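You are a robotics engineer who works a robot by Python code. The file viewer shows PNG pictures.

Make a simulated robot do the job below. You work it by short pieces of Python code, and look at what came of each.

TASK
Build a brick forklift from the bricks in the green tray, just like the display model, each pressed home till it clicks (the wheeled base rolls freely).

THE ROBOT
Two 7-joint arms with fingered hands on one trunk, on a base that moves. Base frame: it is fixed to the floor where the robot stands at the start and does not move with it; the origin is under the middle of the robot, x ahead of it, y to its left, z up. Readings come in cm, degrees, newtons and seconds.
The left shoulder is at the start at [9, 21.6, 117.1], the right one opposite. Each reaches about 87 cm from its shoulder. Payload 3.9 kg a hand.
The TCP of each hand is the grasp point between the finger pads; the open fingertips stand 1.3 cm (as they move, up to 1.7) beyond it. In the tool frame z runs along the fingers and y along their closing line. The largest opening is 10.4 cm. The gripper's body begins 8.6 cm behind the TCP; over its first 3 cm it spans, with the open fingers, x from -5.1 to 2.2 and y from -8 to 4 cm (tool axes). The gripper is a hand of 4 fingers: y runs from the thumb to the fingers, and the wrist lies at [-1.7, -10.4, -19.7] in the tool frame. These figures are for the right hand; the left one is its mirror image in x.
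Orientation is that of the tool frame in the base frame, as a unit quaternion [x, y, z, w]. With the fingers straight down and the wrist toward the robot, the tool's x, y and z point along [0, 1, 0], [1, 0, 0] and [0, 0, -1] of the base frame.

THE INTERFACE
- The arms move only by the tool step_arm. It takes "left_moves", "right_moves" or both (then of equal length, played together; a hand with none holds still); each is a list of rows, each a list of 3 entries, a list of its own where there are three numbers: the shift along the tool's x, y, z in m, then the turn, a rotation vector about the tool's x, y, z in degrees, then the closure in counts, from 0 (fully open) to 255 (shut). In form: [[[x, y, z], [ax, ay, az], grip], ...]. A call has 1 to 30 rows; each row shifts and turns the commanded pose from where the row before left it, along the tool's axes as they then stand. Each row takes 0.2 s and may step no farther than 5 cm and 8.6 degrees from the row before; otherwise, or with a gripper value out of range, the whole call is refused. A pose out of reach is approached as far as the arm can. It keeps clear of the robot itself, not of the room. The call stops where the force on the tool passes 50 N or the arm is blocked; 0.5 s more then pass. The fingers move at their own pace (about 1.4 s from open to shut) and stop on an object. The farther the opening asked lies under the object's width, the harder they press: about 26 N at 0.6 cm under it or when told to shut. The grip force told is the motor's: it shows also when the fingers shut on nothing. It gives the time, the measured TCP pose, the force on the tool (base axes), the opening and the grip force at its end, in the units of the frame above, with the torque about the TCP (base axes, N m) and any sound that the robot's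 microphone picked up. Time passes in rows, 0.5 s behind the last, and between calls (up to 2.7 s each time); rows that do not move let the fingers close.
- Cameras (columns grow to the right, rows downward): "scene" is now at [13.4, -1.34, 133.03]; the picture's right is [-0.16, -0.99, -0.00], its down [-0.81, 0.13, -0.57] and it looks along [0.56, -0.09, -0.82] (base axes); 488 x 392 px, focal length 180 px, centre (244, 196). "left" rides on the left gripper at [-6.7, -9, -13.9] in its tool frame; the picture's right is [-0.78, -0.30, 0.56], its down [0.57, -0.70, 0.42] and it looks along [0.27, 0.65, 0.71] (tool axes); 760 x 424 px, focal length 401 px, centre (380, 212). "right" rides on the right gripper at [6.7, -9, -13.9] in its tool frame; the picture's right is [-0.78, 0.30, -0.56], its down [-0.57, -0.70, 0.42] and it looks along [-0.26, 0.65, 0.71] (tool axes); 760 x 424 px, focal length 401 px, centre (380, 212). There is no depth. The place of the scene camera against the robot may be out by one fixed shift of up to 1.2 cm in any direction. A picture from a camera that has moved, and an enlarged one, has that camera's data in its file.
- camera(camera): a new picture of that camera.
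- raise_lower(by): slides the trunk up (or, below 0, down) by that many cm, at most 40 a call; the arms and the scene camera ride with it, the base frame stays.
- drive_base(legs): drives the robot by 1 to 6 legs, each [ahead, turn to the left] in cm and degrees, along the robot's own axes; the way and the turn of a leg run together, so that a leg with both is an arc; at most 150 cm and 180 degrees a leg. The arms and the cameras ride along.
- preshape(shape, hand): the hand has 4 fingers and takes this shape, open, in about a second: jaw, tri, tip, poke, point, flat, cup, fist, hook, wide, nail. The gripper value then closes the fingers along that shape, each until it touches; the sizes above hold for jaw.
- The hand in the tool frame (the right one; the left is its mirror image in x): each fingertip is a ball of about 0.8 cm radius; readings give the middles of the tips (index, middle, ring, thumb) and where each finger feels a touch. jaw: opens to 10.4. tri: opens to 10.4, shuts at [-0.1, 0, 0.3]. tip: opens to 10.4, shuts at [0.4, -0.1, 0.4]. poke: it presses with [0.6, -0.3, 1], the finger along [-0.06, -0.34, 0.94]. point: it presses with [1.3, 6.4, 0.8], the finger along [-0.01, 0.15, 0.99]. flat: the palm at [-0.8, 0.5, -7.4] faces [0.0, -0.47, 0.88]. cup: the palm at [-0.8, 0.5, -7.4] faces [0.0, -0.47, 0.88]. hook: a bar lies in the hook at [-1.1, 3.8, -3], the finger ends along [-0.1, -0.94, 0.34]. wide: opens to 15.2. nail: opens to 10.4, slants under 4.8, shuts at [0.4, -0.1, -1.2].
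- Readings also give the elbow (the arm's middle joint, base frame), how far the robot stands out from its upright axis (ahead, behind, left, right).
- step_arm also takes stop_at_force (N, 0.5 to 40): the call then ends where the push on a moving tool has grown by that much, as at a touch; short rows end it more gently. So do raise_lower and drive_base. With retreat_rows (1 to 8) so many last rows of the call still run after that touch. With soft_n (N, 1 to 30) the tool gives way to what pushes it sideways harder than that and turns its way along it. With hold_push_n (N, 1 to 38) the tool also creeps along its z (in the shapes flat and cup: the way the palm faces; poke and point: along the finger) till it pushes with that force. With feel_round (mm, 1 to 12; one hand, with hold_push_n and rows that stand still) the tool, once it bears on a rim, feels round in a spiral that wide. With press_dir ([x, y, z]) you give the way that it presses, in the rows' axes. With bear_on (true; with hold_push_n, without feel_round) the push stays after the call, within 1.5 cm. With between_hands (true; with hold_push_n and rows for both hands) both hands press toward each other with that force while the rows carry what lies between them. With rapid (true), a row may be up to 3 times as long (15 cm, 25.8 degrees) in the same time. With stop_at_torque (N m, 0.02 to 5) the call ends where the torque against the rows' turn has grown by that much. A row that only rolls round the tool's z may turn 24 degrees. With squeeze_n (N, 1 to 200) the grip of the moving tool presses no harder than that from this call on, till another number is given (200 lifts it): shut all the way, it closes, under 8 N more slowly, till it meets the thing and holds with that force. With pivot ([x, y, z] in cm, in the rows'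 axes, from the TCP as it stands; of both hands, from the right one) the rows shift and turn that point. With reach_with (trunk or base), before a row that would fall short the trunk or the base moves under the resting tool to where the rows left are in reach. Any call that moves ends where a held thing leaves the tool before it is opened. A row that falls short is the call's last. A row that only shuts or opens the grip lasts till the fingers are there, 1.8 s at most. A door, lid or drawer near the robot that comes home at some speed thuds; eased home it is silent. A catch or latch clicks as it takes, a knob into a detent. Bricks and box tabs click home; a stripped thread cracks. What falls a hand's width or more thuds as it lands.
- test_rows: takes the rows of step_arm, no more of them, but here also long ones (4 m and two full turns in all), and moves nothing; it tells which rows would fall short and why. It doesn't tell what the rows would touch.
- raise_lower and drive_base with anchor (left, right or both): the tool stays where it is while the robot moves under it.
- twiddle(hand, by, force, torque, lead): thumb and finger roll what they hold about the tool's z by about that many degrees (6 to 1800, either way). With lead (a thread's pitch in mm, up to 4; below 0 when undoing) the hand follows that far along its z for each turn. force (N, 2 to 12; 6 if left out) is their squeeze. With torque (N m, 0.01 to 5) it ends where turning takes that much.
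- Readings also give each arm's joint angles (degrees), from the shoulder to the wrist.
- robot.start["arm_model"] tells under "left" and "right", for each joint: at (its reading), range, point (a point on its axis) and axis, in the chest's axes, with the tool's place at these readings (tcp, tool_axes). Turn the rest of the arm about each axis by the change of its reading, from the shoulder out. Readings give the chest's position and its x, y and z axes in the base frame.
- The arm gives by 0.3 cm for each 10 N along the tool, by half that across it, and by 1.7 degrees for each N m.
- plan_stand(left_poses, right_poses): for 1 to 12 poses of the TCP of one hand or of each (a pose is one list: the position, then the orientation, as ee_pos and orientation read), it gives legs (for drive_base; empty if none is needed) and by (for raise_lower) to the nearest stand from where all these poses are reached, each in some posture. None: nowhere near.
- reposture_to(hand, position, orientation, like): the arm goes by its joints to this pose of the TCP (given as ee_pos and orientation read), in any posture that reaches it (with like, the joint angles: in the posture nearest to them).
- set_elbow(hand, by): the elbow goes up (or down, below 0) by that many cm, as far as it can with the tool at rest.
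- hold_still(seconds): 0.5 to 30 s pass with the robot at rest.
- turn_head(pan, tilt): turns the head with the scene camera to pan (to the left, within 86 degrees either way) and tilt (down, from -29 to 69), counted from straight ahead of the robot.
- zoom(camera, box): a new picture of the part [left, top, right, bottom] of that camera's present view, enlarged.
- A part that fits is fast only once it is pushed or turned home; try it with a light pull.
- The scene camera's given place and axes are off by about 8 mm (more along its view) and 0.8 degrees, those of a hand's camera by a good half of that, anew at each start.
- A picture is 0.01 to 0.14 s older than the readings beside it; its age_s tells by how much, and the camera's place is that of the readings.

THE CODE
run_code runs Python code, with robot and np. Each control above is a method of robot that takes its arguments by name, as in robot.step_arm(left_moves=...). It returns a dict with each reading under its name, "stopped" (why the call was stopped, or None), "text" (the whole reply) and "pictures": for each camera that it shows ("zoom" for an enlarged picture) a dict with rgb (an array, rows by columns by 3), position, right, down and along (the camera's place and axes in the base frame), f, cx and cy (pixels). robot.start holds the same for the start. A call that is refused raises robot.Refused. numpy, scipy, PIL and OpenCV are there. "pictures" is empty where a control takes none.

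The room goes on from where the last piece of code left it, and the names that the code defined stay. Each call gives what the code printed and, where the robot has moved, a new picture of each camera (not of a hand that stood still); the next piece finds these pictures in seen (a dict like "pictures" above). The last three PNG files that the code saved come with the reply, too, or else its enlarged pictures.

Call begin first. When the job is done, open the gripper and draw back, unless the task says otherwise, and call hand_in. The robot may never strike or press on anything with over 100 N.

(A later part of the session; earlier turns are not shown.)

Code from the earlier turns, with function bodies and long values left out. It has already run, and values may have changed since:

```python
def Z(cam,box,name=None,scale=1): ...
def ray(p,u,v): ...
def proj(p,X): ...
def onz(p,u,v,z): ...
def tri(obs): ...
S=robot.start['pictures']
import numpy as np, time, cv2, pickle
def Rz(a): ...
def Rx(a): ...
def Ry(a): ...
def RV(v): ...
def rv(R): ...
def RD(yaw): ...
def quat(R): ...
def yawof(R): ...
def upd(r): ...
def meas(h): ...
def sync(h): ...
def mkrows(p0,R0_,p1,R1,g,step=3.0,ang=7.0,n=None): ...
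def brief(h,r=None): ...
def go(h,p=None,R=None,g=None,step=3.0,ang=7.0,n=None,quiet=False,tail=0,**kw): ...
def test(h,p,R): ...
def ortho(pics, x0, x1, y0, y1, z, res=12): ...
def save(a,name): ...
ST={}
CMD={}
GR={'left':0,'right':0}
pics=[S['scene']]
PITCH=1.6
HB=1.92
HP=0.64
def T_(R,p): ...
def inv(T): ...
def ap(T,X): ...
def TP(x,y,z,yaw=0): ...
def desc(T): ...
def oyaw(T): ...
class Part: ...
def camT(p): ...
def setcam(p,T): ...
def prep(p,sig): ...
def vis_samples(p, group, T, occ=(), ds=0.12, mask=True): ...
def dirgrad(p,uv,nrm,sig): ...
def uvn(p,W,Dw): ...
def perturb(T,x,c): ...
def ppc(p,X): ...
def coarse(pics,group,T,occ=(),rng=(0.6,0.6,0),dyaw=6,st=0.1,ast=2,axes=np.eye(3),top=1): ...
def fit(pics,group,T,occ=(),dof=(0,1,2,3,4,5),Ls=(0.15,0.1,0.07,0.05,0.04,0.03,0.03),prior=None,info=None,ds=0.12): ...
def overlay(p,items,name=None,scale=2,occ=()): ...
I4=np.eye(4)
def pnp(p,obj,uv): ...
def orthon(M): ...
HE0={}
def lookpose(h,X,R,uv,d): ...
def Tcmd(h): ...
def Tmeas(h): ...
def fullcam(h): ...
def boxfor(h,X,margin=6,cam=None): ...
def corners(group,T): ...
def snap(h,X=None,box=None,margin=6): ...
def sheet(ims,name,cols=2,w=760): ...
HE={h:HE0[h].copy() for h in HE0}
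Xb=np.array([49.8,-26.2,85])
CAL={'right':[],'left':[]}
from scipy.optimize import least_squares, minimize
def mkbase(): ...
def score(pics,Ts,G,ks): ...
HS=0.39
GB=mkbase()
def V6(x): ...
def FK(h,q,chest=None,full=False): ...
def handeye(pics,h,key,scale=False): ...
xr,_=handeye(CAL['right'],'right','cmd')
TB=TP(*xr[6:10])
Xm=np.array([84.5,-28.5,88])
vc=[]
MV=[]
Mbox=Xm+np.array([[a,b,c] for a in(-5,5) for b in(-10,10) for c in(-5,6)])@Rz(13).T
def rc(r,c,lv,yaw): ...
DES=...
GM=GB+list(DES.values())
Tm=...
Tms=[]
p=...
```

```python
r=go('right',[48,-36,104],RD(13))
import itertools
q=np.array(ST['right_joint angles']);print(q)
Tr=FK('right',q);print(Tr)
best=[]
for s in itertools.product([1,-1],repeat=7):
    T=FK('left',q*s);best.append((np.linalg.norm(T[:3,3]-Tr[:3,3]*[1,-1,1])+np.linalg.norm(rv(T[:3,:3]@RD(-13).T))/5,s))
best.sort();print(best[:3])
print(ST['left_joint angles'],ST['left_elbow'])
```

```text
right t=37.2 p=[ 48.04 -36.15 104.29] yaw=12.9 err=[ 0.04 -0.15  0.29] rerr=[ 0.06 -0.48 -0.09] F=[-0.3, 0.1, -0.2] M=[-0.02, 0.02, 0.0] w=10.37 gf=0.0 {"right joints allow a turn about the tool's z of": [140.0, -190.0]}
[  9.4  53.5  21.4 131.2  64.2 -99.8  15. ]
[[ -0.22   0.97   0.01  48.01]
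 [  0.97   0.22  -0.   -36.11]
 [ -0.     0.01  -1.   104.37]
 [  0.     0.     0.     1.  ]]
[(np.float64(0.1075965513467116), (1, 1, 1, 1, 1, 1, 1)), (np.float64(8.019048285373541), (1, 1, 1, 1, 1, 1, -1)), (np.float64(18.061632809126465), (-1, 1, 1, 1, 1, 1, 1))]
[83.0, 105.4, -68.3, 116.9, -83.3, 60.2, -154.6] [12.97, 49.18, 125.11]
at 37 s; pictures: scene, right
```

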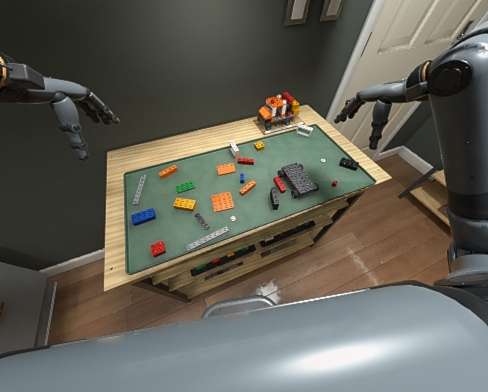

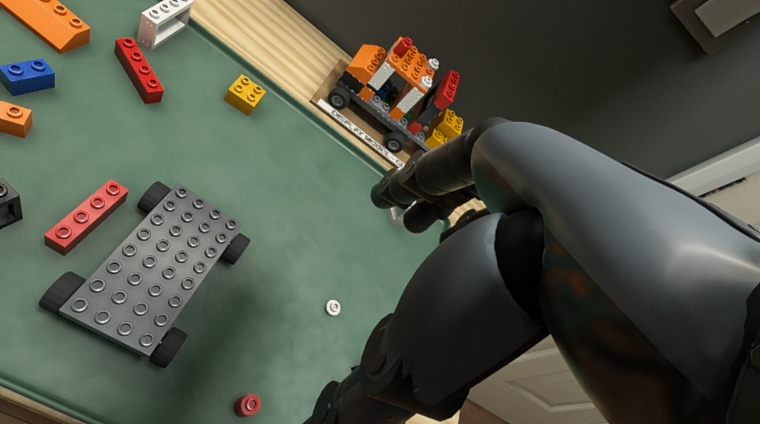

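```python
print(test('left',[48,32,120],RD(-30))['text'])
r=go('left',[48,32,120],RD(-30))
try:
    r=upd(robot.reposture_to(hand='left',position=[48,32,116],orientation=quat(RD(-35)),like=[5,75,35,125,85,-95,15]))
    CMD['left']=(np.array([48,32,116.]),RD(-35));brief('left',r);print(ST['left_joint angles'],ST['left_elbow'],ST['chest position'])
except robot.Refused as e: print(e)
```

```text
left hand would fall short: row 4, 5, 6 (row 4: joint 7 at its end (1 is at the shoulder); short by 2.3 cm and 4.0 degrees; another posture of the arm reaches the last pose; with reach_with the robot looks for a place from which the rows are in reach)
left fingertips at the last pose, as now bent (base frame): [[52.4, 28.0, 119.7], [53.7, 30.0, 119.6], [54.9, 32.0, 120.0], [42.7, 35.0, 119.9]]
left t=39.6 p=[ 49.01  28.67 114.03] yaw=-19.1 err=[ 1.01 -3.33 -5.97] rerr=[-1.34  0.95 10.94] F=[-0.6, -0.2, -0.6] M=[-0.02, -0.01, -0.01] w=10.4 gf=0.0 {'left hand out of reach, approached as far as the arm can': 'row 3 (row 3: joint 7 at its end (1 is at the shoulder); short by 1.0 cm and 3.0 degrees)', "left joints allow a turn about the tool's z of": [0.0, -170.0]}
left t=44.5 p=[ 48.06  32.   115.95] yaw=-34.8 err=[ 0.06  0.   -0.05] rerr=[-0.11  0.2   0.18] F=[0.8, 0.6, 0.2] M=[-0.03, 0.0, 0.01] w=10.41 gf=0.1
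[-2.6, 102.8, 32.7, 116.8, 116.7, -72.8, -0.1] [9.36, 50.14, 122.88] [0.04, -0.03, 115.0]
at 45 s; pictures: scene, left
```

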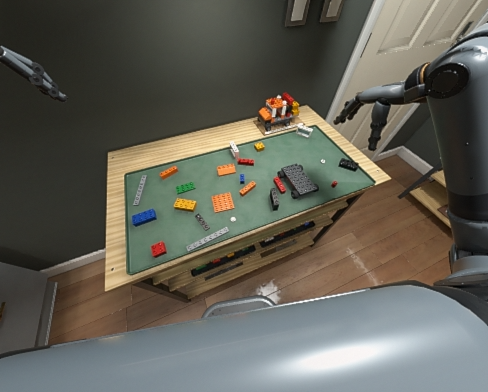

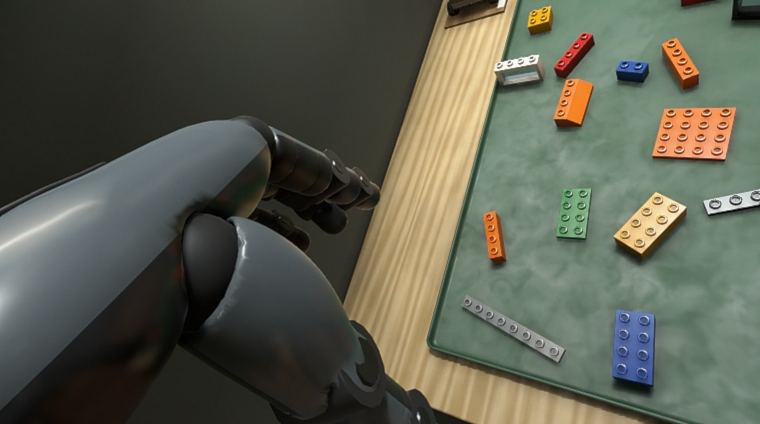

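```python
def ok(h,p,R):
    t=test(h,p,R)['text'].split('\n')[0]
    if 'every row is in reach' not in t: print('NOT OK',h,np.array(p),t[:230]);return False
    return True
def mv(h,p=None,R=None,**kw):
    p=CMD[h][0] if p is None else np.asarray(p,float);R=CMD[h][1] if R is None else R
    if not ok(h,p,R): raise RuntimeError('unreachable')
    r=go(h,p,R,**kw)
    if r['stopped'] and 'stop_at_force' not in kw: raise RuntimeError('stopped')
    return r
mv('right',[45,-55,108],RD(20))
mv('left',[50,-5,104],RD(-35))
for yaw,tx,ty,uv,d in [(-35,0,0,(570,230),27),(-10,0,0,(560,220),28),(15,0,0,(560,220),30),(-65,0,0,(560,220),28),(-90,0,0,(560,220),28),(-35,20,0,(560,200),31),(-35,0,-20,(560,200),31),(-35,0,20,(560,200),30),(-35,-15,0,(560,250),32)]:
    R=RD(yaw)@Rx(-tx)@Ry(ty);p=lookpose('left',Xb,R,uv,d)
    tips=ap(T_(R,p),ST['left_fingertips'])
    print(yaw,tx,ty,p,'mintip',tips[:,2].min().round(1))
    if tips[:,2].min()<91 or not ok('left',p,R): continue
    go('left',p,R,step=2.5,ang=5,tail=3,quiet=True)
    CAL['left'].append(snap('left',corners(GB,TB),margin=12))
sheet([p['rgb'] for p in CAL['left']],'a.png',cols=3,w=500)
for p in CAL['left']:
    T=coarse([p],GB,TB,rng=(0.7,0.7,0),dyaw=2,ast=1)
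    inf={};T=fit([p],GB,T,info=inf,Ls=(0.2,0.15,0.1,0.1,0.07,0.05,0.04,0.03,0.03));print(desc(T),inf);p['obj']=inv(camT(p))@T
for key in('cmd','meas','raw','fk'):
    x,r=handeye(CAL['left'],'left',key)
    if key=='cmd': print(r)
```

```text
right t=46.4 p=[ 45.39 -55.07 108.12] yaw=19.9 err=[ 0.39 -0.07  0.12] rerr=[ 0.28 -0.2  -0.05] F=[-0.1, 1.0, 0.6] M=[0.0, 0.01, 0.02] w=10.37 gf=0.0 {"right joints allow a turn about the tool's z of": [120.0, -60.0]}
left t=50.4 p=[ 50.09  -5.02 104.24] yaw=-34.8 err=[ 0.09 -0.02  0.24] rerr=[0.05 0.15 0.18] F=[-0.9, 0.0, 0.0] M=[-0.02, -0.02, 0.01] w=10.41 gf=0.2 {"left joints allow a turn about the tool's z of": [210.0, -140.0]}
-35 0 0 [ 52.57 -17.68  95.4 ] mintip 95.0
-10 0 0 [ 47.53 -17.14  95.93] mintip 95.6
15 0 0 [ 43.   -19.06  97.71] mintip 97.3
-65 0 0 [ 55.92 -19.15  95.93] mintip 95.6
-90 0 0 [ 58.33 -22.39  95.93] mintip 95.6
-35 20 0 [ 46.89 -12.52  95.1 ] mintip 92.9
-35 0 -20 [ 52.44 -11.69  93.95] mintip 92.8
-35 0 20 [ 47.86 -19.07  99.62] mintip 98.9
-35 -15 0 [ 54.15 -20.05 100.83] mintip 98.9
p=(49.79,-26.10,85.55) yaw=12.97 zax=(-0.35,-0.17)deg {'n': 1810, 'inl': 0.84, 'rms': 0.01, 'sd': [0.003, 0.004, 0.01, 0.106, 0.087, 0.037]}
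p=(49.63,-26.15,85.67) yaw=13.17 zax=(0.15,-0.48)deg {'n': 1810, 'inl': 0.78, 'rms': 0.0094, 'sd': [0.005, 0.003, 0.013, 0.119, 0.086, 0.031]}
p=(49.63,-26.39,85.80) yaw=13.12 zax=(0.26,-0.21)deg {'n': 1700, 'inl': 0.74, 'rms': 0.0104, 'sd': [0.008, 0.002, 0.016, 0.143, 0.092, 0.032]}
p=(49.98,-25.83,85.43) yaw=13.10 zax=(-0.30,0.01)deg {'n': 1751, 'inl': 0.76, 'rms': 0.0103, 'sd': [0.003, 0.007, 0.013, 0.109, 0.128, 0.061]}
p=(50.32,-25.93,85.54) yaw=13.00 zax=(0.04,0.22)deg {'n': 1751, 'inl': 0.78, 'rms': 0.0104, 'sd': [0.002, 0.007, 0.013, 0.116, 0.112, 0.053]}
p=(49.77,-26.02,85.26) yaw=13.28 zax=(-0.26,-0.50)deg {'n': 1784, 'inl': 0.75, 'rms': 0.0117, 'sd': [0.01, 0.011, 0.013, 0.073, 0.062, 0.057]}
p=(49.77,-25.96,85.55) yaw=13.05 zax=(-0.14,-0.02)deg {'n': 1751, 'inl': 0.77, 'rms': 0.0098, 'sd': [0.003, 0.009, 0.012, 0.084, 0.08, 0.057]}
p=(49.80,-25.90,85.72) yaw=12.95 zax=(-0.19,-0.35)deg {'n': 1810, 'inl': 0.82, 'rms': 0.0084, 'sd': [0.008, 0.002, 0.013, 0.096, 0.072, 0.029]}
p=(49.92,-25.87,85.70) yaw=13.21 zax=(-0.26,-0.87)deg {'n': 1751, 'inl': 0.84, 'rms': 0.0118, 'sd': [0.003, 0.003, 0.016, 0.241, 0.206, 0.034]}
cmd x [-0.147, -0.382, 0.346, 0.086, 0.231, -0.249, 50.145, -26.408, 85.594, 13.124, 0.0] rms [0.051, 0.064, 0.11, 0.259, 0.171, 0.107]
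[[-0.   -0.13 -0.04 -0.11 -0.15 -0.12]
 [-0.01  0.01  0.08  0.13  0.22  0.08]
 [ 0.05 -0.    0.22 -0.13  0.17  0.03]
 [-0.08  0.03 -0.16 -0.16  0.01  0.01]
 [ 0.03 -0.06 -0.04 -0.22  0.39 -0.09]
 [-0.06 -0.03 -0.13  0.22 -0.06  0.07]
 [-0.02  0.02  0.03 -0.26  0.07 -0.04]
 [ 0.    0.07  0.08  0.06 -0.   -0.15]
 [ 0.1   0.09 -0.03  0.6  -0.07  0.21]]
meas x [-0.079, -0.437, 0.378, 0.081, 0.192, -0.222, 50.203, -26.424, 85.599, 13.117, 0.0] rms [0.037, 0.063, 0.063, 0.226, 0.089, 0.077]
raw x [-0.081, -0.343, 0.342, 0.135, 0.158, -0.061, 50.146, -26.321, 85.684, 13.043, 0.0] rms [0.059, 0.062, 0.077, 0.249, 0.101, 0.066]
fk x [-0.002, -0.433, 0.393, 0.117, 0.173, -0.117, 50.083, -26.472, 85.648, 13.017, 0.0] rms [0.048, 0.085, 0.042, 0.21, 0.087, 0.074]
at 71 s; pictures: scene, right, left, a.png
```

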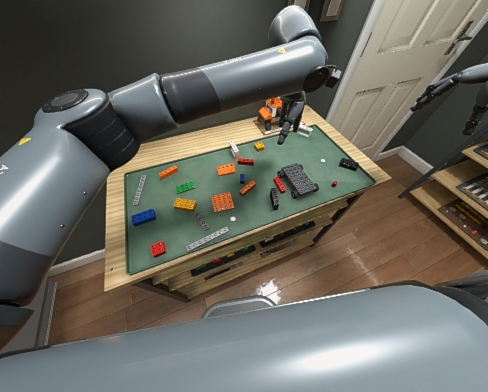

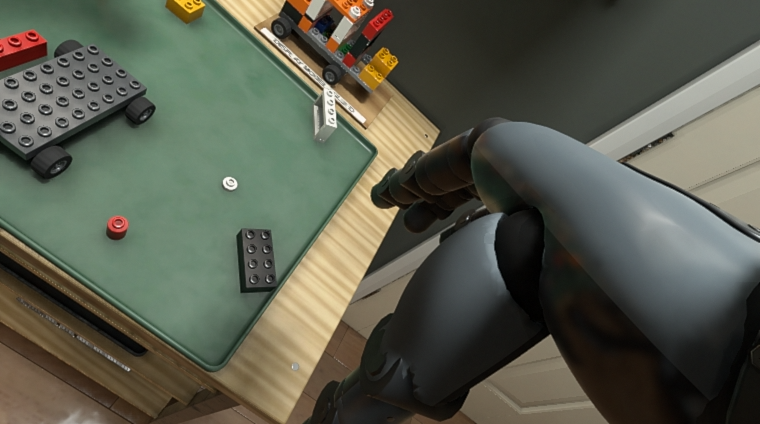

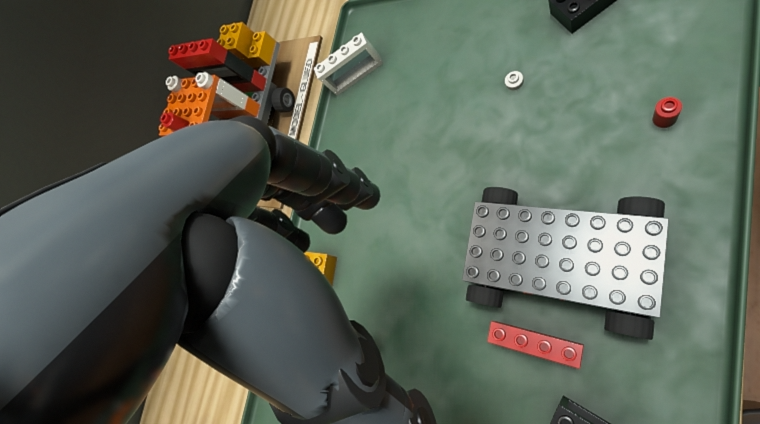

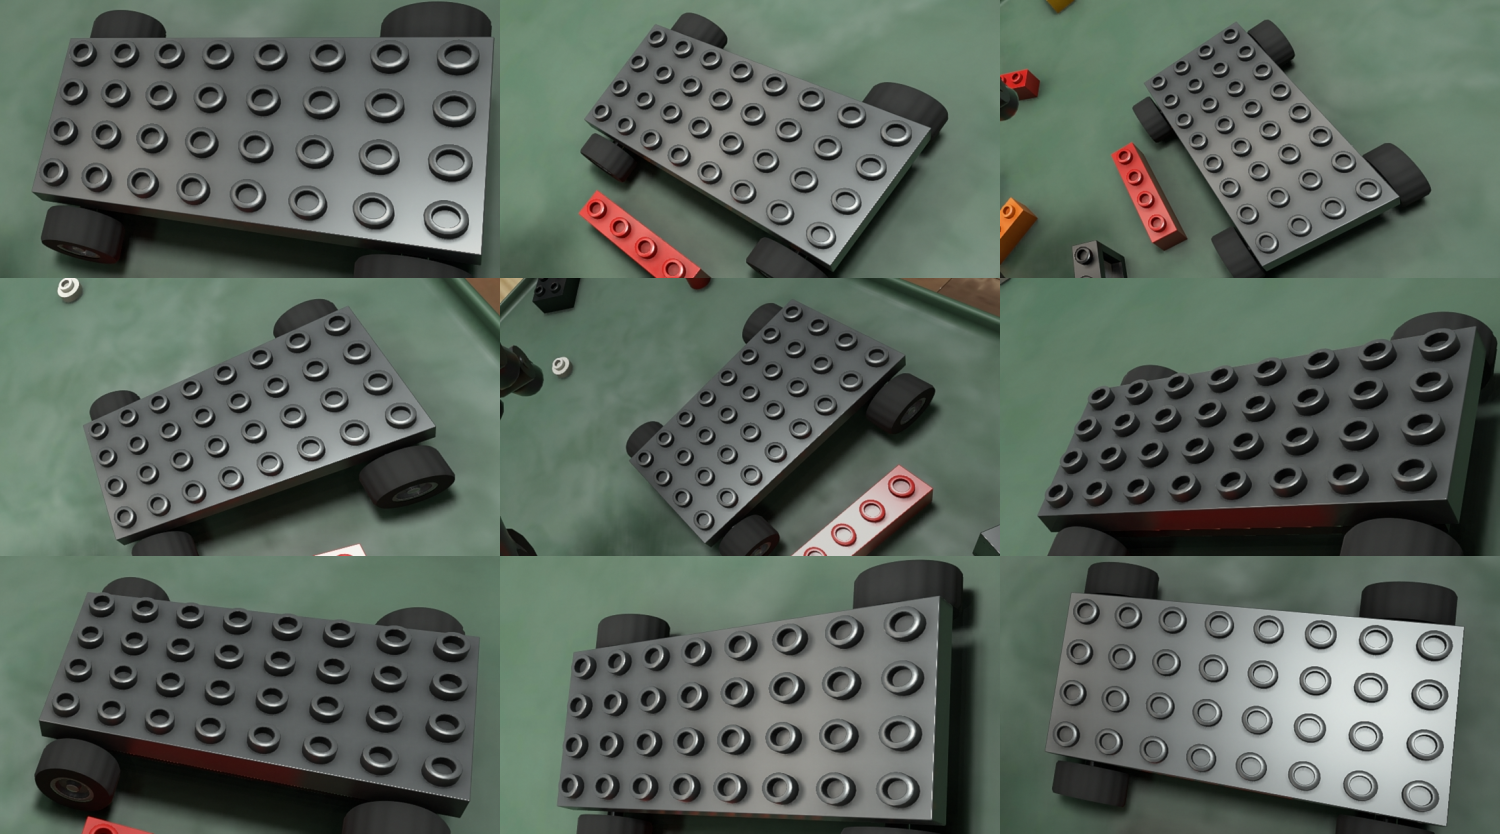

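```python
for h in('left','right'):
    xs=np.array([handeye(CAL[h],h,k)[0] for k in('meas','raw','fk','meas')]).mean(0)
    HE[h]=HE0[h]@V6(xs[:6]);print(h,xs)
TB=TP(50.16,-26.35,85.6,13.17)
SLIP=0.5
RED=[(Part(4,1,HB),I4)]
zs_=[]
for p in CAL['right']:
    q=setcam(p,TB@inv(p['obj']))
    T=coarse([q],RED,TP(49.3,-19.1,82.9,10),rng=(1,1,0),dyaw=6)
    inf={};T=fit([q],RED,T,info=inf,dof=(0,1,2,5),Ls=(0.2,0.15,0.1,0.1,0.07,0.05,0.04,0.03));print(desc(T),inf)
qs=[setcam(p,TB@inv(p['obj'])) for p in CAL['right']+CAL['left']]
inf={};T=fit(qs,RED,T,info=inf);print('all',desc(T),inf)
overlay(qs[7],[(RED,T)],'a.png');
```

```text
meas x [-0.079, -0.437, 0.378, 0.081, 0.192, -0.222, 50.203, -26.424, 85.599, 13.117, 0.0] rms [0.037, 0.063, 0.063, 0.226, 0.089, 0.077]
raw x [-0.081, -0.343, 0.342, 0.135, 0.158, -0.061, 50.146, -26.321, 85.684, 13.043, 0.0] rms [0.059, 0.062, 0.077, 0.249, 0.101, 0.066]
fk x [-0.002, -0.433, 0.393, 0.117, 0.173, -0.117, 50.083, -26.472, 85.648, 13.017, 0.0] rms [0.048, 0.085, 0.042, 0.21, 0.087, 0.074]
meas x [-0.079, -0.437, 0.378, 0.081, 0.192, -0.222, 50.203, -26.424, 85.599, 13.117, 0.0] rms [0.037, 0.063, 0.063, 0.226, 0.089, 0.077]
left [ -0.06  -0.41   0.37   0.1    0.18  -0.16  50.16 -26.41  85.63  13.07   0.  ]
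meas x [0.451, -0.343, -0.124, 0.286, 0.307, 0.276, 50.19, -26.3, 85.653, 13.34, 0.0] rms [0.029, 0.056, 0.066, 0.112, 0.083, 0.071]
raw x [0.322, -0.24, -0.081, 0.282, 0.369, 0.232, 50.143, -26.298, 85.458, 13.201, 0.0] rms [0.058, 0.051, 0.06, 0.06, 0.084, 0.047]
fk x [0.321, -0.326, -0.156, 0.227, 0.394, 0.321, 50.123, -26.29, 85.625, 13.15, 0.0] rms [0.04, 0.028, 0.103, 0.063, 0.075, 0.02]
meas x [0.451, -0.343, -0.124, 0.286, 0.307, 0.276, 50.19, -26.3, 85.653, 13.34, 0.0] rms [0.029, 0.056, 0.066, 0.112, 0.083, 0.071]
right [  0.39  -0.31  -0.12   0.27   0.34   0.28  50.16 -26.3   85.6   13.26   0.  ]
p=(49.47,-19.66,82.37) yaw=11.47 zax=(0.00,0.00)deg {'n': 404, 'inl': 0.88, 'rms': 0.009, 'sd': [0.016, 0.018, 0.042, 0.088]}
p=(49.46,-19.68,82.38) yaw=11.35 zax=(0.00,0.00)deg {'n': 405, 'inl': 0.8, 'rms': 0.0096, 'sd': [0.022, 0.008, 0.049, 0.083]}
p=(49.46,-19.69,82.40) yaw=11.21 zax=(0.00,0.00)deg {'n': 342, 'inl': 0.85, 'rms': 0.0103, 'sd': [0.032, 0.008, 0.06, 0.096]}
p=(49.45,-19.69,82.47) yaw=11.36 zax=(0.00,0.00)deg {'n': 404, 'inl': 0.84, 'rms': 0.0098, 'sd': [0.007, 0.013, 0.052, 0.095]}
p=(49.46,-19.64,82.34) yaw=11.29 zax=(0.00,0.00)deg {'n': 277, 'inl': 0.9, 'rms': 0.0112, 'sd': [0.013, 0.034, 0.059, 0.143]}
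p=(49.45,-19.65,82.36) yaw=11.31 zax=(0.00,0.00)deg {'n': 394, 'inl': 0.83, 'rms': 0.0105, 'sd': [0.005, 0.031, 0.043, 0.13]}
p=(49.47,-19.60,82.32) yaw=11.26 zax=(0.00,0.00)deg {'n': 404, 'inl': 0.73, 'rms': 0.0092, 'sd': [0.016, 0.032, 0.04, 0.121]}
p=(49.48,-19.65,82.36) yaw=11.37 zax=(0.00,0.00)deg {'n': 400, 'inl': 0.85, 'rms': 0.0099, 'sd': [0.037, 0.027, 0.04, 0.098]}
all p=(49.45,-19.67,82.40) yaw=11.35 zax=(0.06,-0.39)deg {'n': 4053, 'inl': 0.83, 'rms': 0.0105, 'sd': [0.003, 0.003, 0.003, 0.087, 0.073, 0.035]}
at 71 s; pictures: a.png
```

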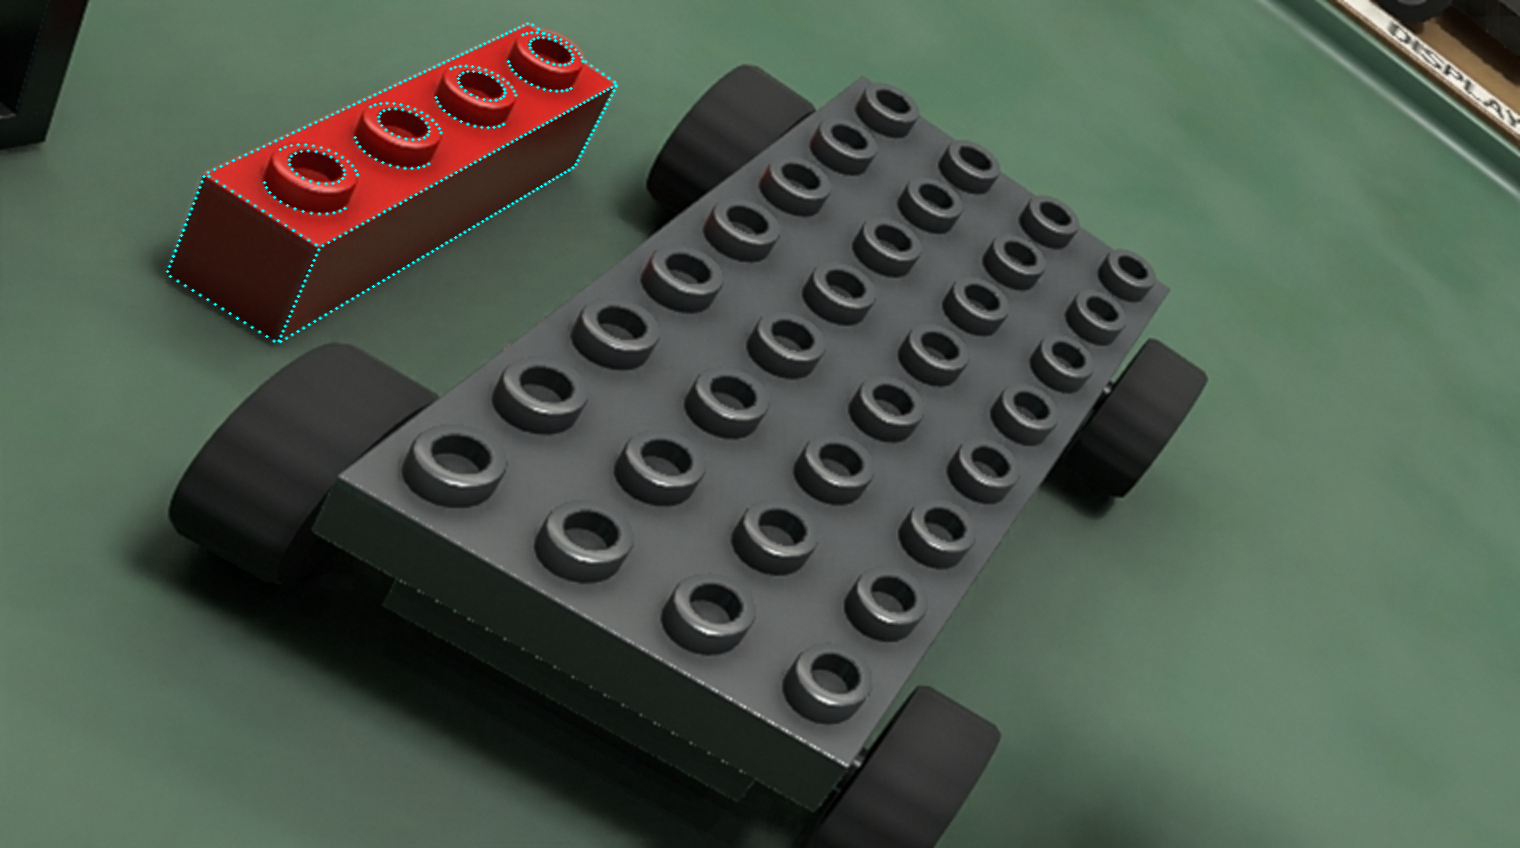

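```python
ZT=82.4
Tred=T.copy()
sp=pics[1:]
T=TB.copy();T[:3,3]=[49.8,-26.0,85.6]
ov=[(a,b) for a,b in GB]
uvb=np.array([[955,562],[1028,546],[1070,715],[993,733]])
def o2pix(u,v): return proj(S['scene'],[95-v/15,40-u/15,84])
obj=ap(TB,[[5.6,2.4,HS],[5.6,-2.4,HS],[-5.6,-2.4,HS],[-5.6,2.4,HS]])
px=np.array([o2pix(*q) for q in uvb])
obj=np.r_[obj,ap(Tred,[[2.4,0,HB+HS],[-2.4,0,HB+HS]]),ap(Tms[2],[[-2.4,-0.8,14*HP+HS],[5.6,-2.4,13*HP+HS]])]
px=np.r_[px,[o2pix(893,627),o2pix(906,700)],[[(379/2+38.2)/1412.2*180.1+244,(204/2-870.2)/1412.2*180.1+196],[(670/2+38.2)/1412.2*180.1+244,(199/2-870.2)/1412.2*180.1+196]]]
C0=T_(orthon(camT(S['scene'])[:3,:3]),S['scene']['position'])
s=least_squares(lambda x:np.r_[((proj(setcam(S['scene'],C0@V6(x)),obj)-px)/0.15).ravel(),x[:3]/0.9,x[3:]/0.8],np.zeros(6));print(s.x,s.fun)
CS=C0@V6(s.x);sc=setcam(S['scene'],CS);sp=[setcam(p,CS) for p in pics[1:]]
ini={'forkA':((172,670),(183,502)),'forkB':((435,938),(591,882)),'orangeA':((699,682),(759,636)),'orangeB':((279,497),(341,456)),
'green':((373,618.5),(442,600.5)),'yel24':((372.5,700),(442,723)),'blue24':((182.5,761),(252.5,741.5)),'red22':((291,923.5),(314,916)),
'plate14':((507,854),(471,791)),'roof':((556,735.5),(627,727.5)),'lampA':((630,834),(630,833.9)),'lampB':((1193,538),(1193,537.9)),'slope':((594,512),(666,503)),
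'blue12':((708,602),(711,577)),'redB':((716,452),(787,473)),'redA':((906,700),(893,627)),'winA':((706,368),(689,291)),'winB':((1175,187),(1231,240)),'winK':((853,773),(855,698)),
'yel22':((845,345.5),(869,339.5)),'black24':((1310,555.5),(1369,599)),'beacon':((1193,702),(1193,701.9))}
PT={k:v[0] for k,v in DES.items()};PT['blue24']=Part(4,2,HB);PT['red22']=Part(2,2,HB)
W={}
for k,(a,b) in ini.items():
    z=ZT+PT[k].h+HS
    A=onz(sc,*o2pix(*a),z);B=onz(sc,*o2pix(*b),z);c=(A+B)/2
    T=TP(c[0],c[1],ZT,np.degrees(np.arctan2(B[1]-A[1],B[0]-A[0])))
    g=[(PT[k],I4)];pp=[p for p in sp if (lambda uv:0<uv[0]<488 and 0<uv[1]<392)(proj(p,c))]
    T=coarse(pp,g,T,rng=(0.4,0.4,0),dyaw=4 if PT[k].kind!='round' else 0)
    inf={};W[k]=fit(pp,g,T,dof=(0,1,5) if PT[k].kind!='round' else (0,1),Ls=(0.2,0.15,0.1,0.1),info=inf);print(k,desc(W[k]),inf['inl'])
sheet([overlay(p,[([(PT[k],W[k]) for k in W],I4)],scale=1) for p in [sp[i] for i in(0,2,4,1,3,5)]],'a.png',cols=3,w=488)
```

```text
[ 0.74  0.06 -0.16 -0.6  -0.45 -0.6 ] [ 1.01 -1.94  1.89 -2.49 -2.09  2.47  0.94  0.44 -0.43  0.28 -0.19  0.11 -0.61  0.65 -0.52  0.31  0.82  0.06 -0.18 -0.76 -0.56 -0.76]
forkA p=(55.09,28.34,82.40) yaw=-3.56 zax=(0.00,0.00)deg 0.34
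forkB p=(33.74,5.57,82.40) yaw=-69.42 zax=(0.00,0.00)deg 0.66
orangeA p=(49.62,-8.55,82.40) yaw=-54.30 zax=(0.00,0.00)deg 0.49
orangeB p=(61.14,18.95,82.40) yaw=-57.71 zax=(0.00,0.00)deg 0.35
green p=(53.67,12.89,82.40) yaw=-75.01 zax=(0.00,0.00)deg 0.47
yel24 p=(46.02,12.43,82.40) yaw=-108.51 zax=(0.00,0.00)deg 0.56
blue24 p=(43.29,24.89,82.40) yaw=-73.92 zax=(0.00,0.00)deg 0.53
red22 p=(32.36,19.23,82.40) yaw=-71.61 zax=(0.00,0.00)deg 0.59
plate14 p=(39.57,7.23,82.40) yaw=31.51 zax=(0.00,0.00)deg 0.38
roof p=(45.74,0.40,82.40) yaw=-82.93 zax=(0.00,0.00)deg 0.44
lampA p=(38.97,-2.30,82.40) yaw=0.76 zax=(0.00,0.00)deg 0.65
lampB p=(58.99,-39.72,82.40) yaw=1.21 zax=(0.00,0.00)deg 0.4
slope p=(59.42,-2.05,82.40) yaw=-82.77 zax=(0.00,0.00)deg 0.27
blue12 p=(54.20,-7.29,82.40) yaw=-5.98 zax=(0.00,0.00)deg 0.51
redB p=(62.34,-9.85,82.40) yaw=-106.19 zax=(0.00,0.00)deg 0.4
redA p=(49.52,-19.77,82.40) yaw=11.98 zax=(0.00,0.00)deg 0.49
winA p=(68.64,-6.11,82.40) yaw=14.29 zax=(0.00,0.00)deg 0.36
winB p=(76.15,-37.54,82.40) yaw=-128.60 zax=(0.00,0.00)deg 0.26
winK p=(43.55,-16.33,82.40) yaw=-3.08 zax=(0.00,0.00)deg 0.41
yel22 p=(70.12,-16.62,82.40) yaw=-73.33 zax=(0.00,0.00)deg 0.4
black24 p=(55.37,-48.31,82.40) yaw=-124.92 zax=(0.00,0.00)deg 0.26
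beacon p=(47.19,-38.93,82.40) yaw=1.21 zax=(0.00,0.00)deg 0.31
at 71 s; pictures: a.png
```

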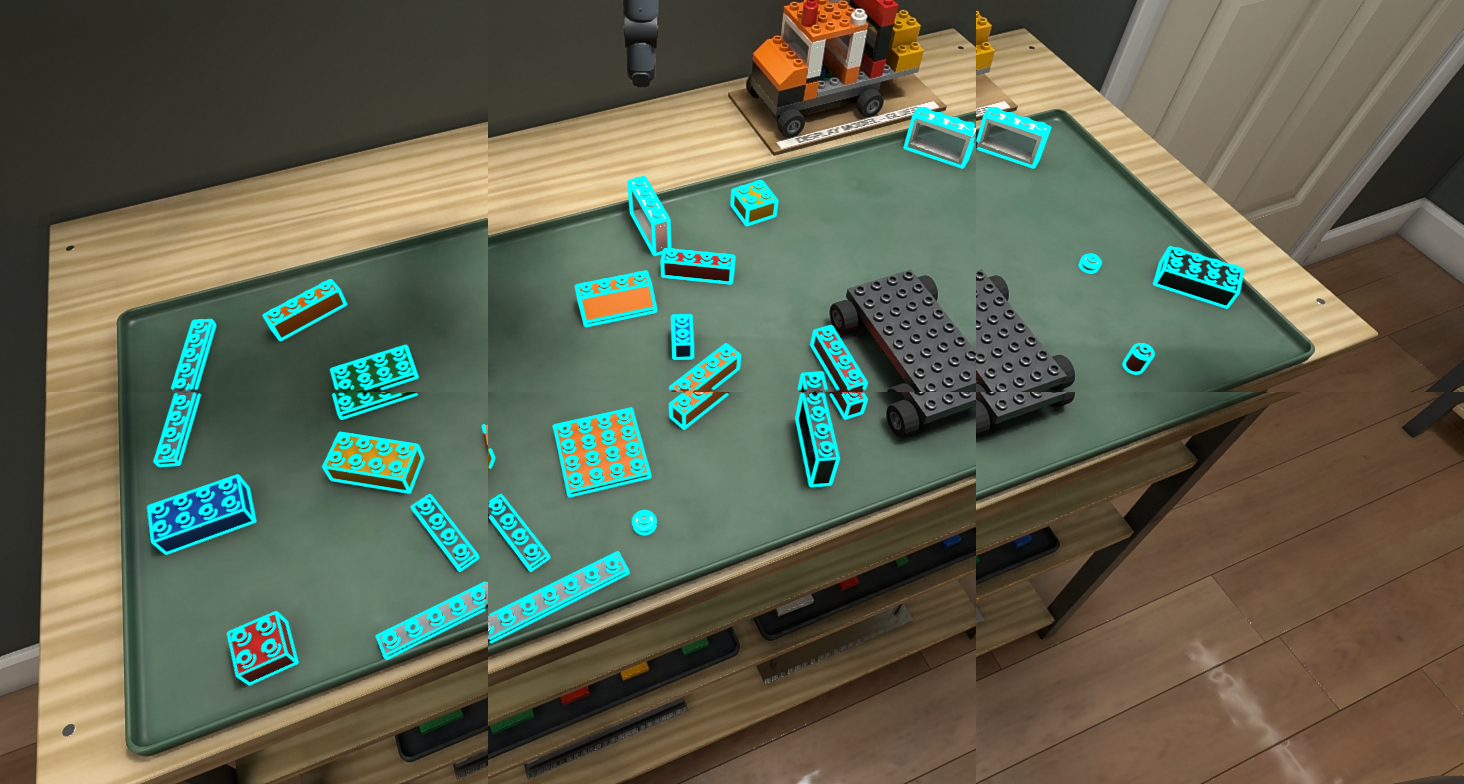

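```python
Xh=np.array([50,-25,103.])
R=RD(-75)@Rx(-32);p=lookpose('left',Xh+[0,0,2],R,(560,170),40);print(p,ap(T_(R,p),HE['left'][:3,3]))
mv('left',[50,0,108],RD(-60))
mv('left',p,R)
mv('right',Xh,RD(5),tail=2)
def shape(h,s):
    r=upd(robot.preshape(shape=s,hand=h));GR[h]=0;return r
def grip(h,g,**kw):
    return go(h,g=int(g),n=1,**kw)
HB_=Xh+np.array([[a,0,c] for a in(-7,7) for c in(-2,9)])
ims=[];SH={}
for s,gs in [('tip',[0,150,215]),('nail',[120,170,215])]:
    shape('right',s)
    for g in gs:
        grip('right',g,quiet=True);print(s,g,ST['right_gripper_width'],ST['right_fingertips'])
        q=snap('left',HB_);SH[s,g]=(q,Tcmd('right'));ims.append(q['rgb'])
sheet(ims,'a.png',cols=2)
```

```text
[ 56.22  -1.26 114.7 ] [ 45.9   10.99 121.96]
left t=73.6 p=[ 50.1   -0.2  108.07] yaw=-60.0 err=[ 0.1  -0.2   0.07] rerr=[0.   0.   0.02] F=[0.3, -0.7, 1.0] M=[-0.02, 0.02, 0.02] w=10.41 gf=0.0 {"left joints allow a turn about the tool's z of": [180.0, -180.0]}
left t=75.3 p=[ 56.25  -0.92 114.85] yaw=-75.2 err=[0.03 0.34 0.15] rerr=[-0.06 -0.17 -0.13] F=[0.2, -0.1, -0.1] M=[0.01, -0.01, 0.02] w=10.41 gf=0.0 {"left joints allow a turn about the tool's z of": [160.0, -170.0]}
right t=78.1 p=[ 50.09 -25.02 103.23] yaw=5.3 err=[ 0.09 -0.02  0.23] rerr=[0.08 0.08 0.27] F=[0.6, 0.0, 0.2] M=[0.0, -0.01, 0.04] w=10.37 gf=0.0 {'left_mean force': [0.33, -0.33, 0.42], 'right_mean force': [0.19, 0.3, -0.05], "right joints allow a turn about the tool's z of": [120.0, -220.0]}
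tip 0 9.8 [[1.18, 5.79, 0.27], [-1.02, -0.34, -4.4], [-2.99, -0.68, -5.39], [-0.01, -6.06, 0.14]]
tip 150 4.34 [[0.95, 2.75, 0.38], [-1.13, -0.42, -4.6], [-2.99, -0.68, -5.39], [0.05, -3.22, 0.29]]
tip 215 1.45 [[0.77, 1.18, 0.28], [-1.13, -0.42, -4.6], [-2.99, -0.68, -5.39], [-0.02, -1.27, 0.26]]
nail 120 4.05 [[0.93, 2.4, -0.76], [-1.06, -0.34, -4.89], [-2.96, -0.65, -5.76], [0.04, -2.67, -0.76]]
nail 170 3.42 [[0.87, 2.4, -1.18], [-1.06, -0.4, -4.61], [-2.96, -0.72, -5.38], [0.13, -2.58, -1.36]]
nail 215 1.65 [[0.82, 1.43, -1.24], [-1.11, -0.37, -4.74], [-2.96, -0.72, -5.38], [-0.01, -1.66, -1.44]]
at 88 s; pictures: scene, right, left, a.png
```

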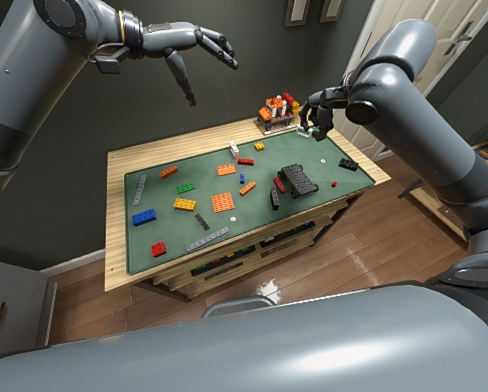

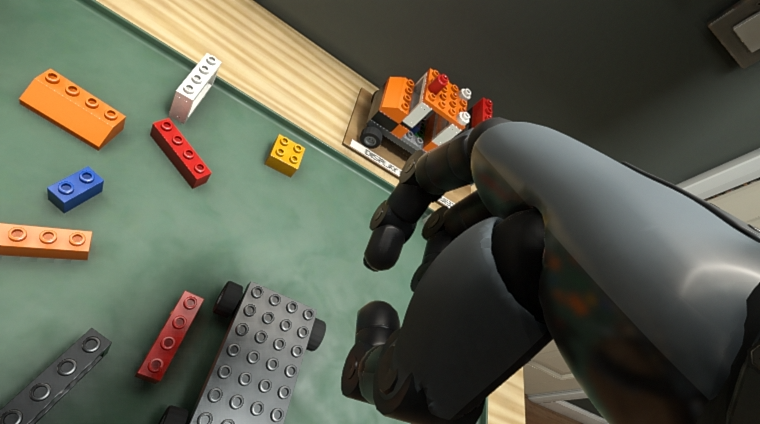

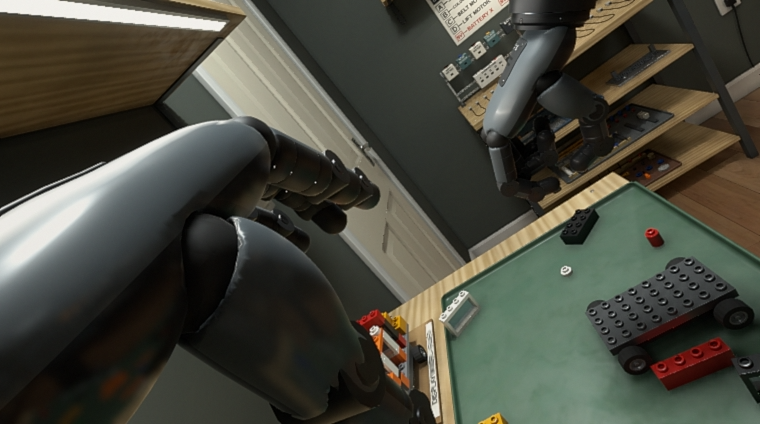

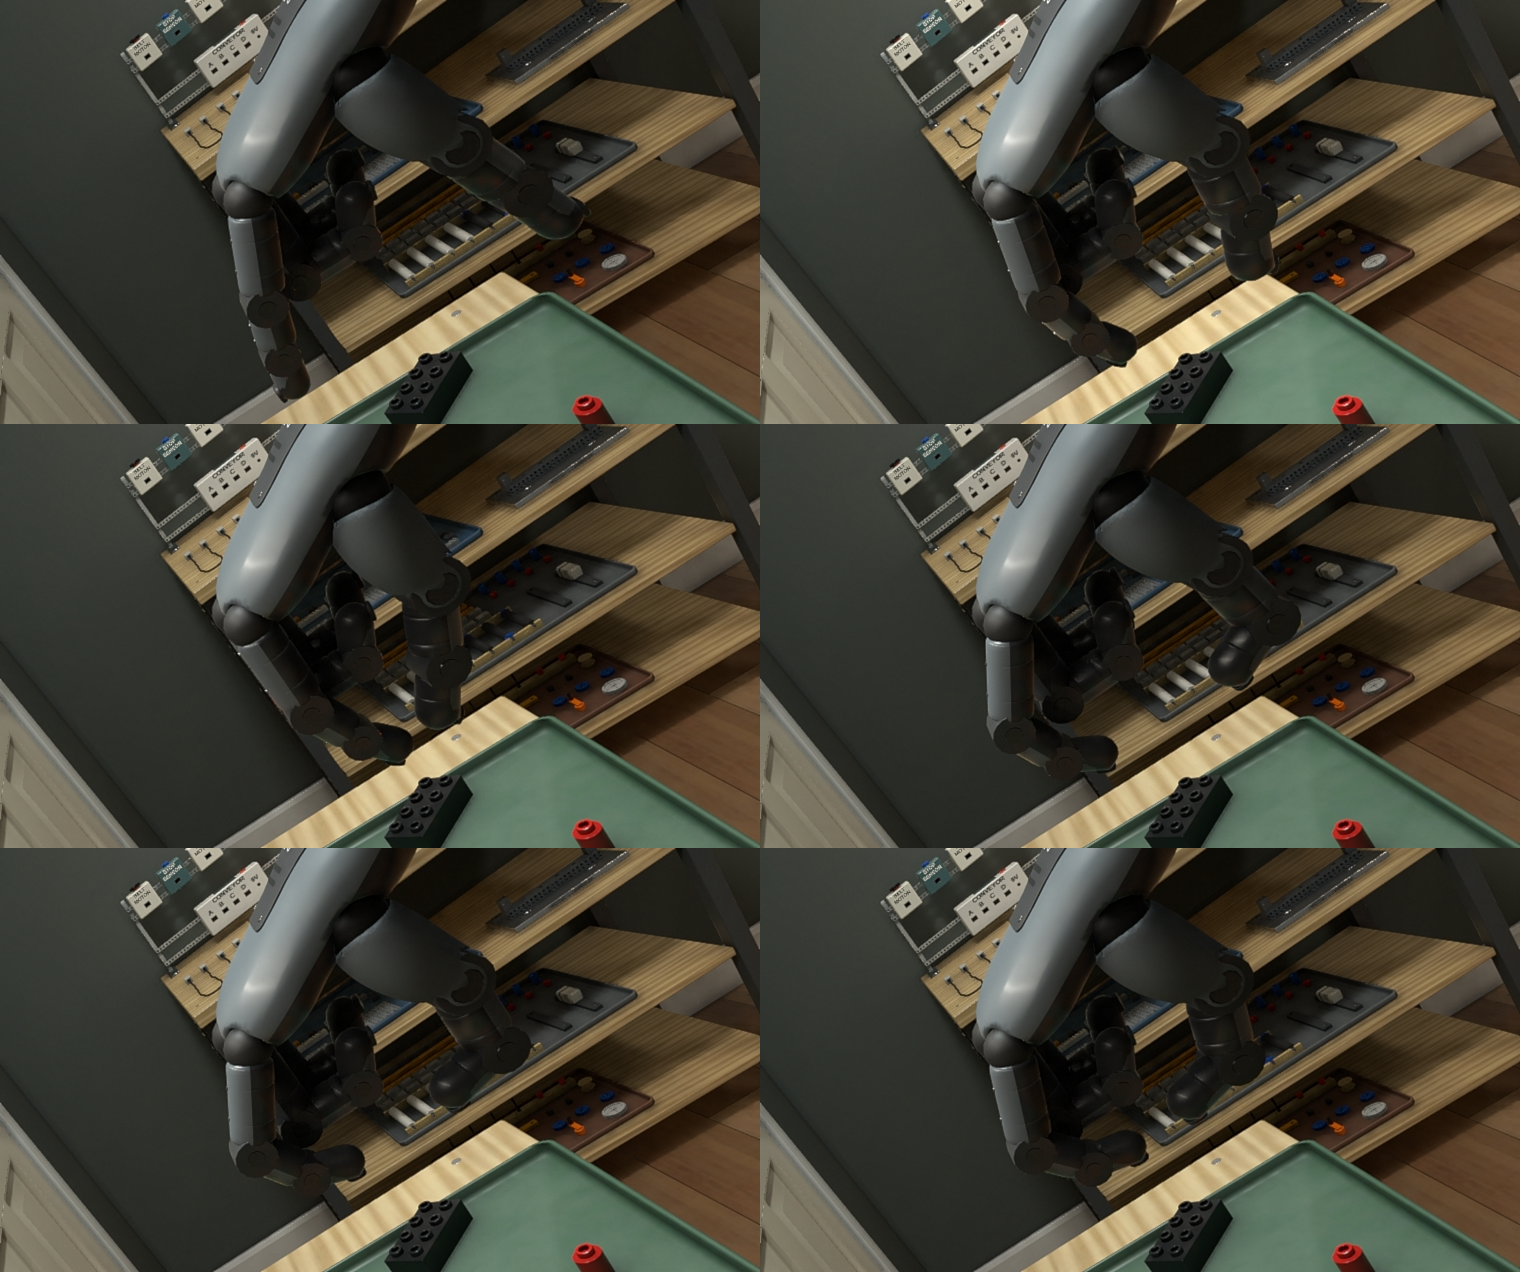

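```python
def rect(p,T,a0,a1,b0,b1,ax=(1,2),off=(0,0,0),res=45,gamma=0.6,grid=True):
    A=np.arange(a0,a1,np.sign(a1-a0)/res);B=np.arange(b0,b1,np.sign(b1-b0)/res)
    X=np.zeros((len(B),len(A),3))+off;X[...,ax[0]]=A[None];X[...,ax[1]]=B[:,None]
    uv=(proj(p,ap(T,X))-0.5).astype(np.float32)
    o=cv2.remap(p['rgb'],uv[...,0],uv[...,1],cv2.INTER_CUBIC);o=(255*(o/255.)**gamma).astype(np.uint8)
    if grid:
        for a in range(int(np.ceil(min(a0,a1))),int(max(a0,a1))+1):
            u=int(abs(a-a0)*res);cv2.putText(o,str(a),(u-5,12),0,0.4,(255,255,0),1)
            for b in range(int(np.ceil(min(b0,b1))),int(max(b0,b1))+1):
                v=int(abs(b-b0)*res);cv2.circle(o,(u,v),1,(255,255,0),-1);cv2.putText(o,str(b),(0,v+4),0,0.4,(255,255,0),1)
    return o
Xh=np.array([56,-30,95.])
mv('right',Xh,RD(5),tail=2)
R=RD(-62)@Rx(-28);p=lookpose('left',Xh+[0,0,2],R,(560,170),34);mv('left',p,R,tail=2)
HB_=Xh+np.array([[a,0,c] for a in(-5,5) for c in(-1.5,6)])
ims=[]
for s,gs in [('nail',[150,190,215]),('tip',[110,175,215]),('tri',[175,215]),('poke',[0])]:
    shape('right',s)
    for g in gs:
        grip('right',g,quiet=True,tail=3);print(s,g,ST['right_gripper_width'],ST['right_fingertips'])
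        q=snap('left',HB_);SH[s,g]=(q,Tcmd('right'));o=rect(q,Tcmd('right'),6,-6,-7,2,off=(0.5,0,0))
        for t in ST['right_fingertips']: cv2.circle(o,(int((6-t[1])*45),int((t[2]+7)*45)),36,(0,255,255),1)
        ims.append(o)
sheet(ims,'a.png',cols=3,w=540)
```

```text
right t=89.3 p=[ 56.14 -30.08  95.19] yaw=5.4 err=[ 0.14 -0.08  0.19] rerr=[0.08 0.08 0.35] F=[0.2, -0.8, -0.6] M=[-0.02, -0.01, -0.02] w=1.62 gf=0.1 {'left_mean force': [-0.14, -0.2, -0.08], 'right_mean force': [0.71, -0.07, -0.22], "right joints allow a turn about the tool's z of": [130.0, -200.0]}
left t=90.8 p=[ 58.81 -11.01 105.29] yaw=-62.0 err=[0.03 0.05 0.04] rerr=[-0.14 -0.08  0.05] F=[0.7, 1.0, -0.1] M=[0.02, -0.03, 0.0] w=10.41 gf=0.1 {'left_mean force': [0.27, -0.13, -0.15], 'right_mean force': [-0.11, 0.16, 0.48], "left joints allow a turn about the tool's z of": [180.0, -110.0]}
nail 150 4.23 [[0.97, 2.76, -1.09], [-1.11, -0.37, -4.74], [-2.96, -0.72, -5.38], [0.03, -2.95, -1.29]]
nail 190 2.71 [[0.88, 1.97, -1.21], [-1.15, -0.29, -4.55], [-3.04, -0.68, -5.22], [0.15, -2.23, -1.28]]
nail 215 1.55 [[0.91, 1.5, -1.16], [-1.14, -0.29, -4.61], [-2.96, -0.74, -5.4], [0.08, -1.68, -1.27]]
tip 110 5.86 [[1.0, 3.71, 0.43], [-1.14, -0.29, -4.61], [-2.96, -0.74, -5.4], [-0.01, -3.81, 0.34]]
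tip 175 3.15 [[0.94, 2.23, 0.41], [-1.14, -0.29, -4.61], [-2.96, -0.74, -5.4], [-0.04, -2.57, 0.34]]
tip 215 1.61 [[0.82, 1.53, 0.34], [-1.1, -0.38, -4.43], [-2.96, -0.74, -5.4], [-0.01, -1.68, 0.27]]
tri 175 3.28 [[0.85, 2.42, 0.39], [-1.11, 2.47, 0.38], [-2.96, -0.74, -5.4], [0.05, -2.59, 0.34]]
tri 215 1.58 [[0.82, 1.65, 0.43], [-1.15, 1.53, 0.37], [-2.96, -0.74, -5.4], [-0.02, -1.55, 0.28]]
poke 0 0.03 [[0.63, -0.94, 0.0], [-1.08, -0.34, -4.5], [-2.89, -0.69, -5.39], [1.82, 0.01, -3.46]]
at 110 s; pictures: scene, right, left, a.png
```

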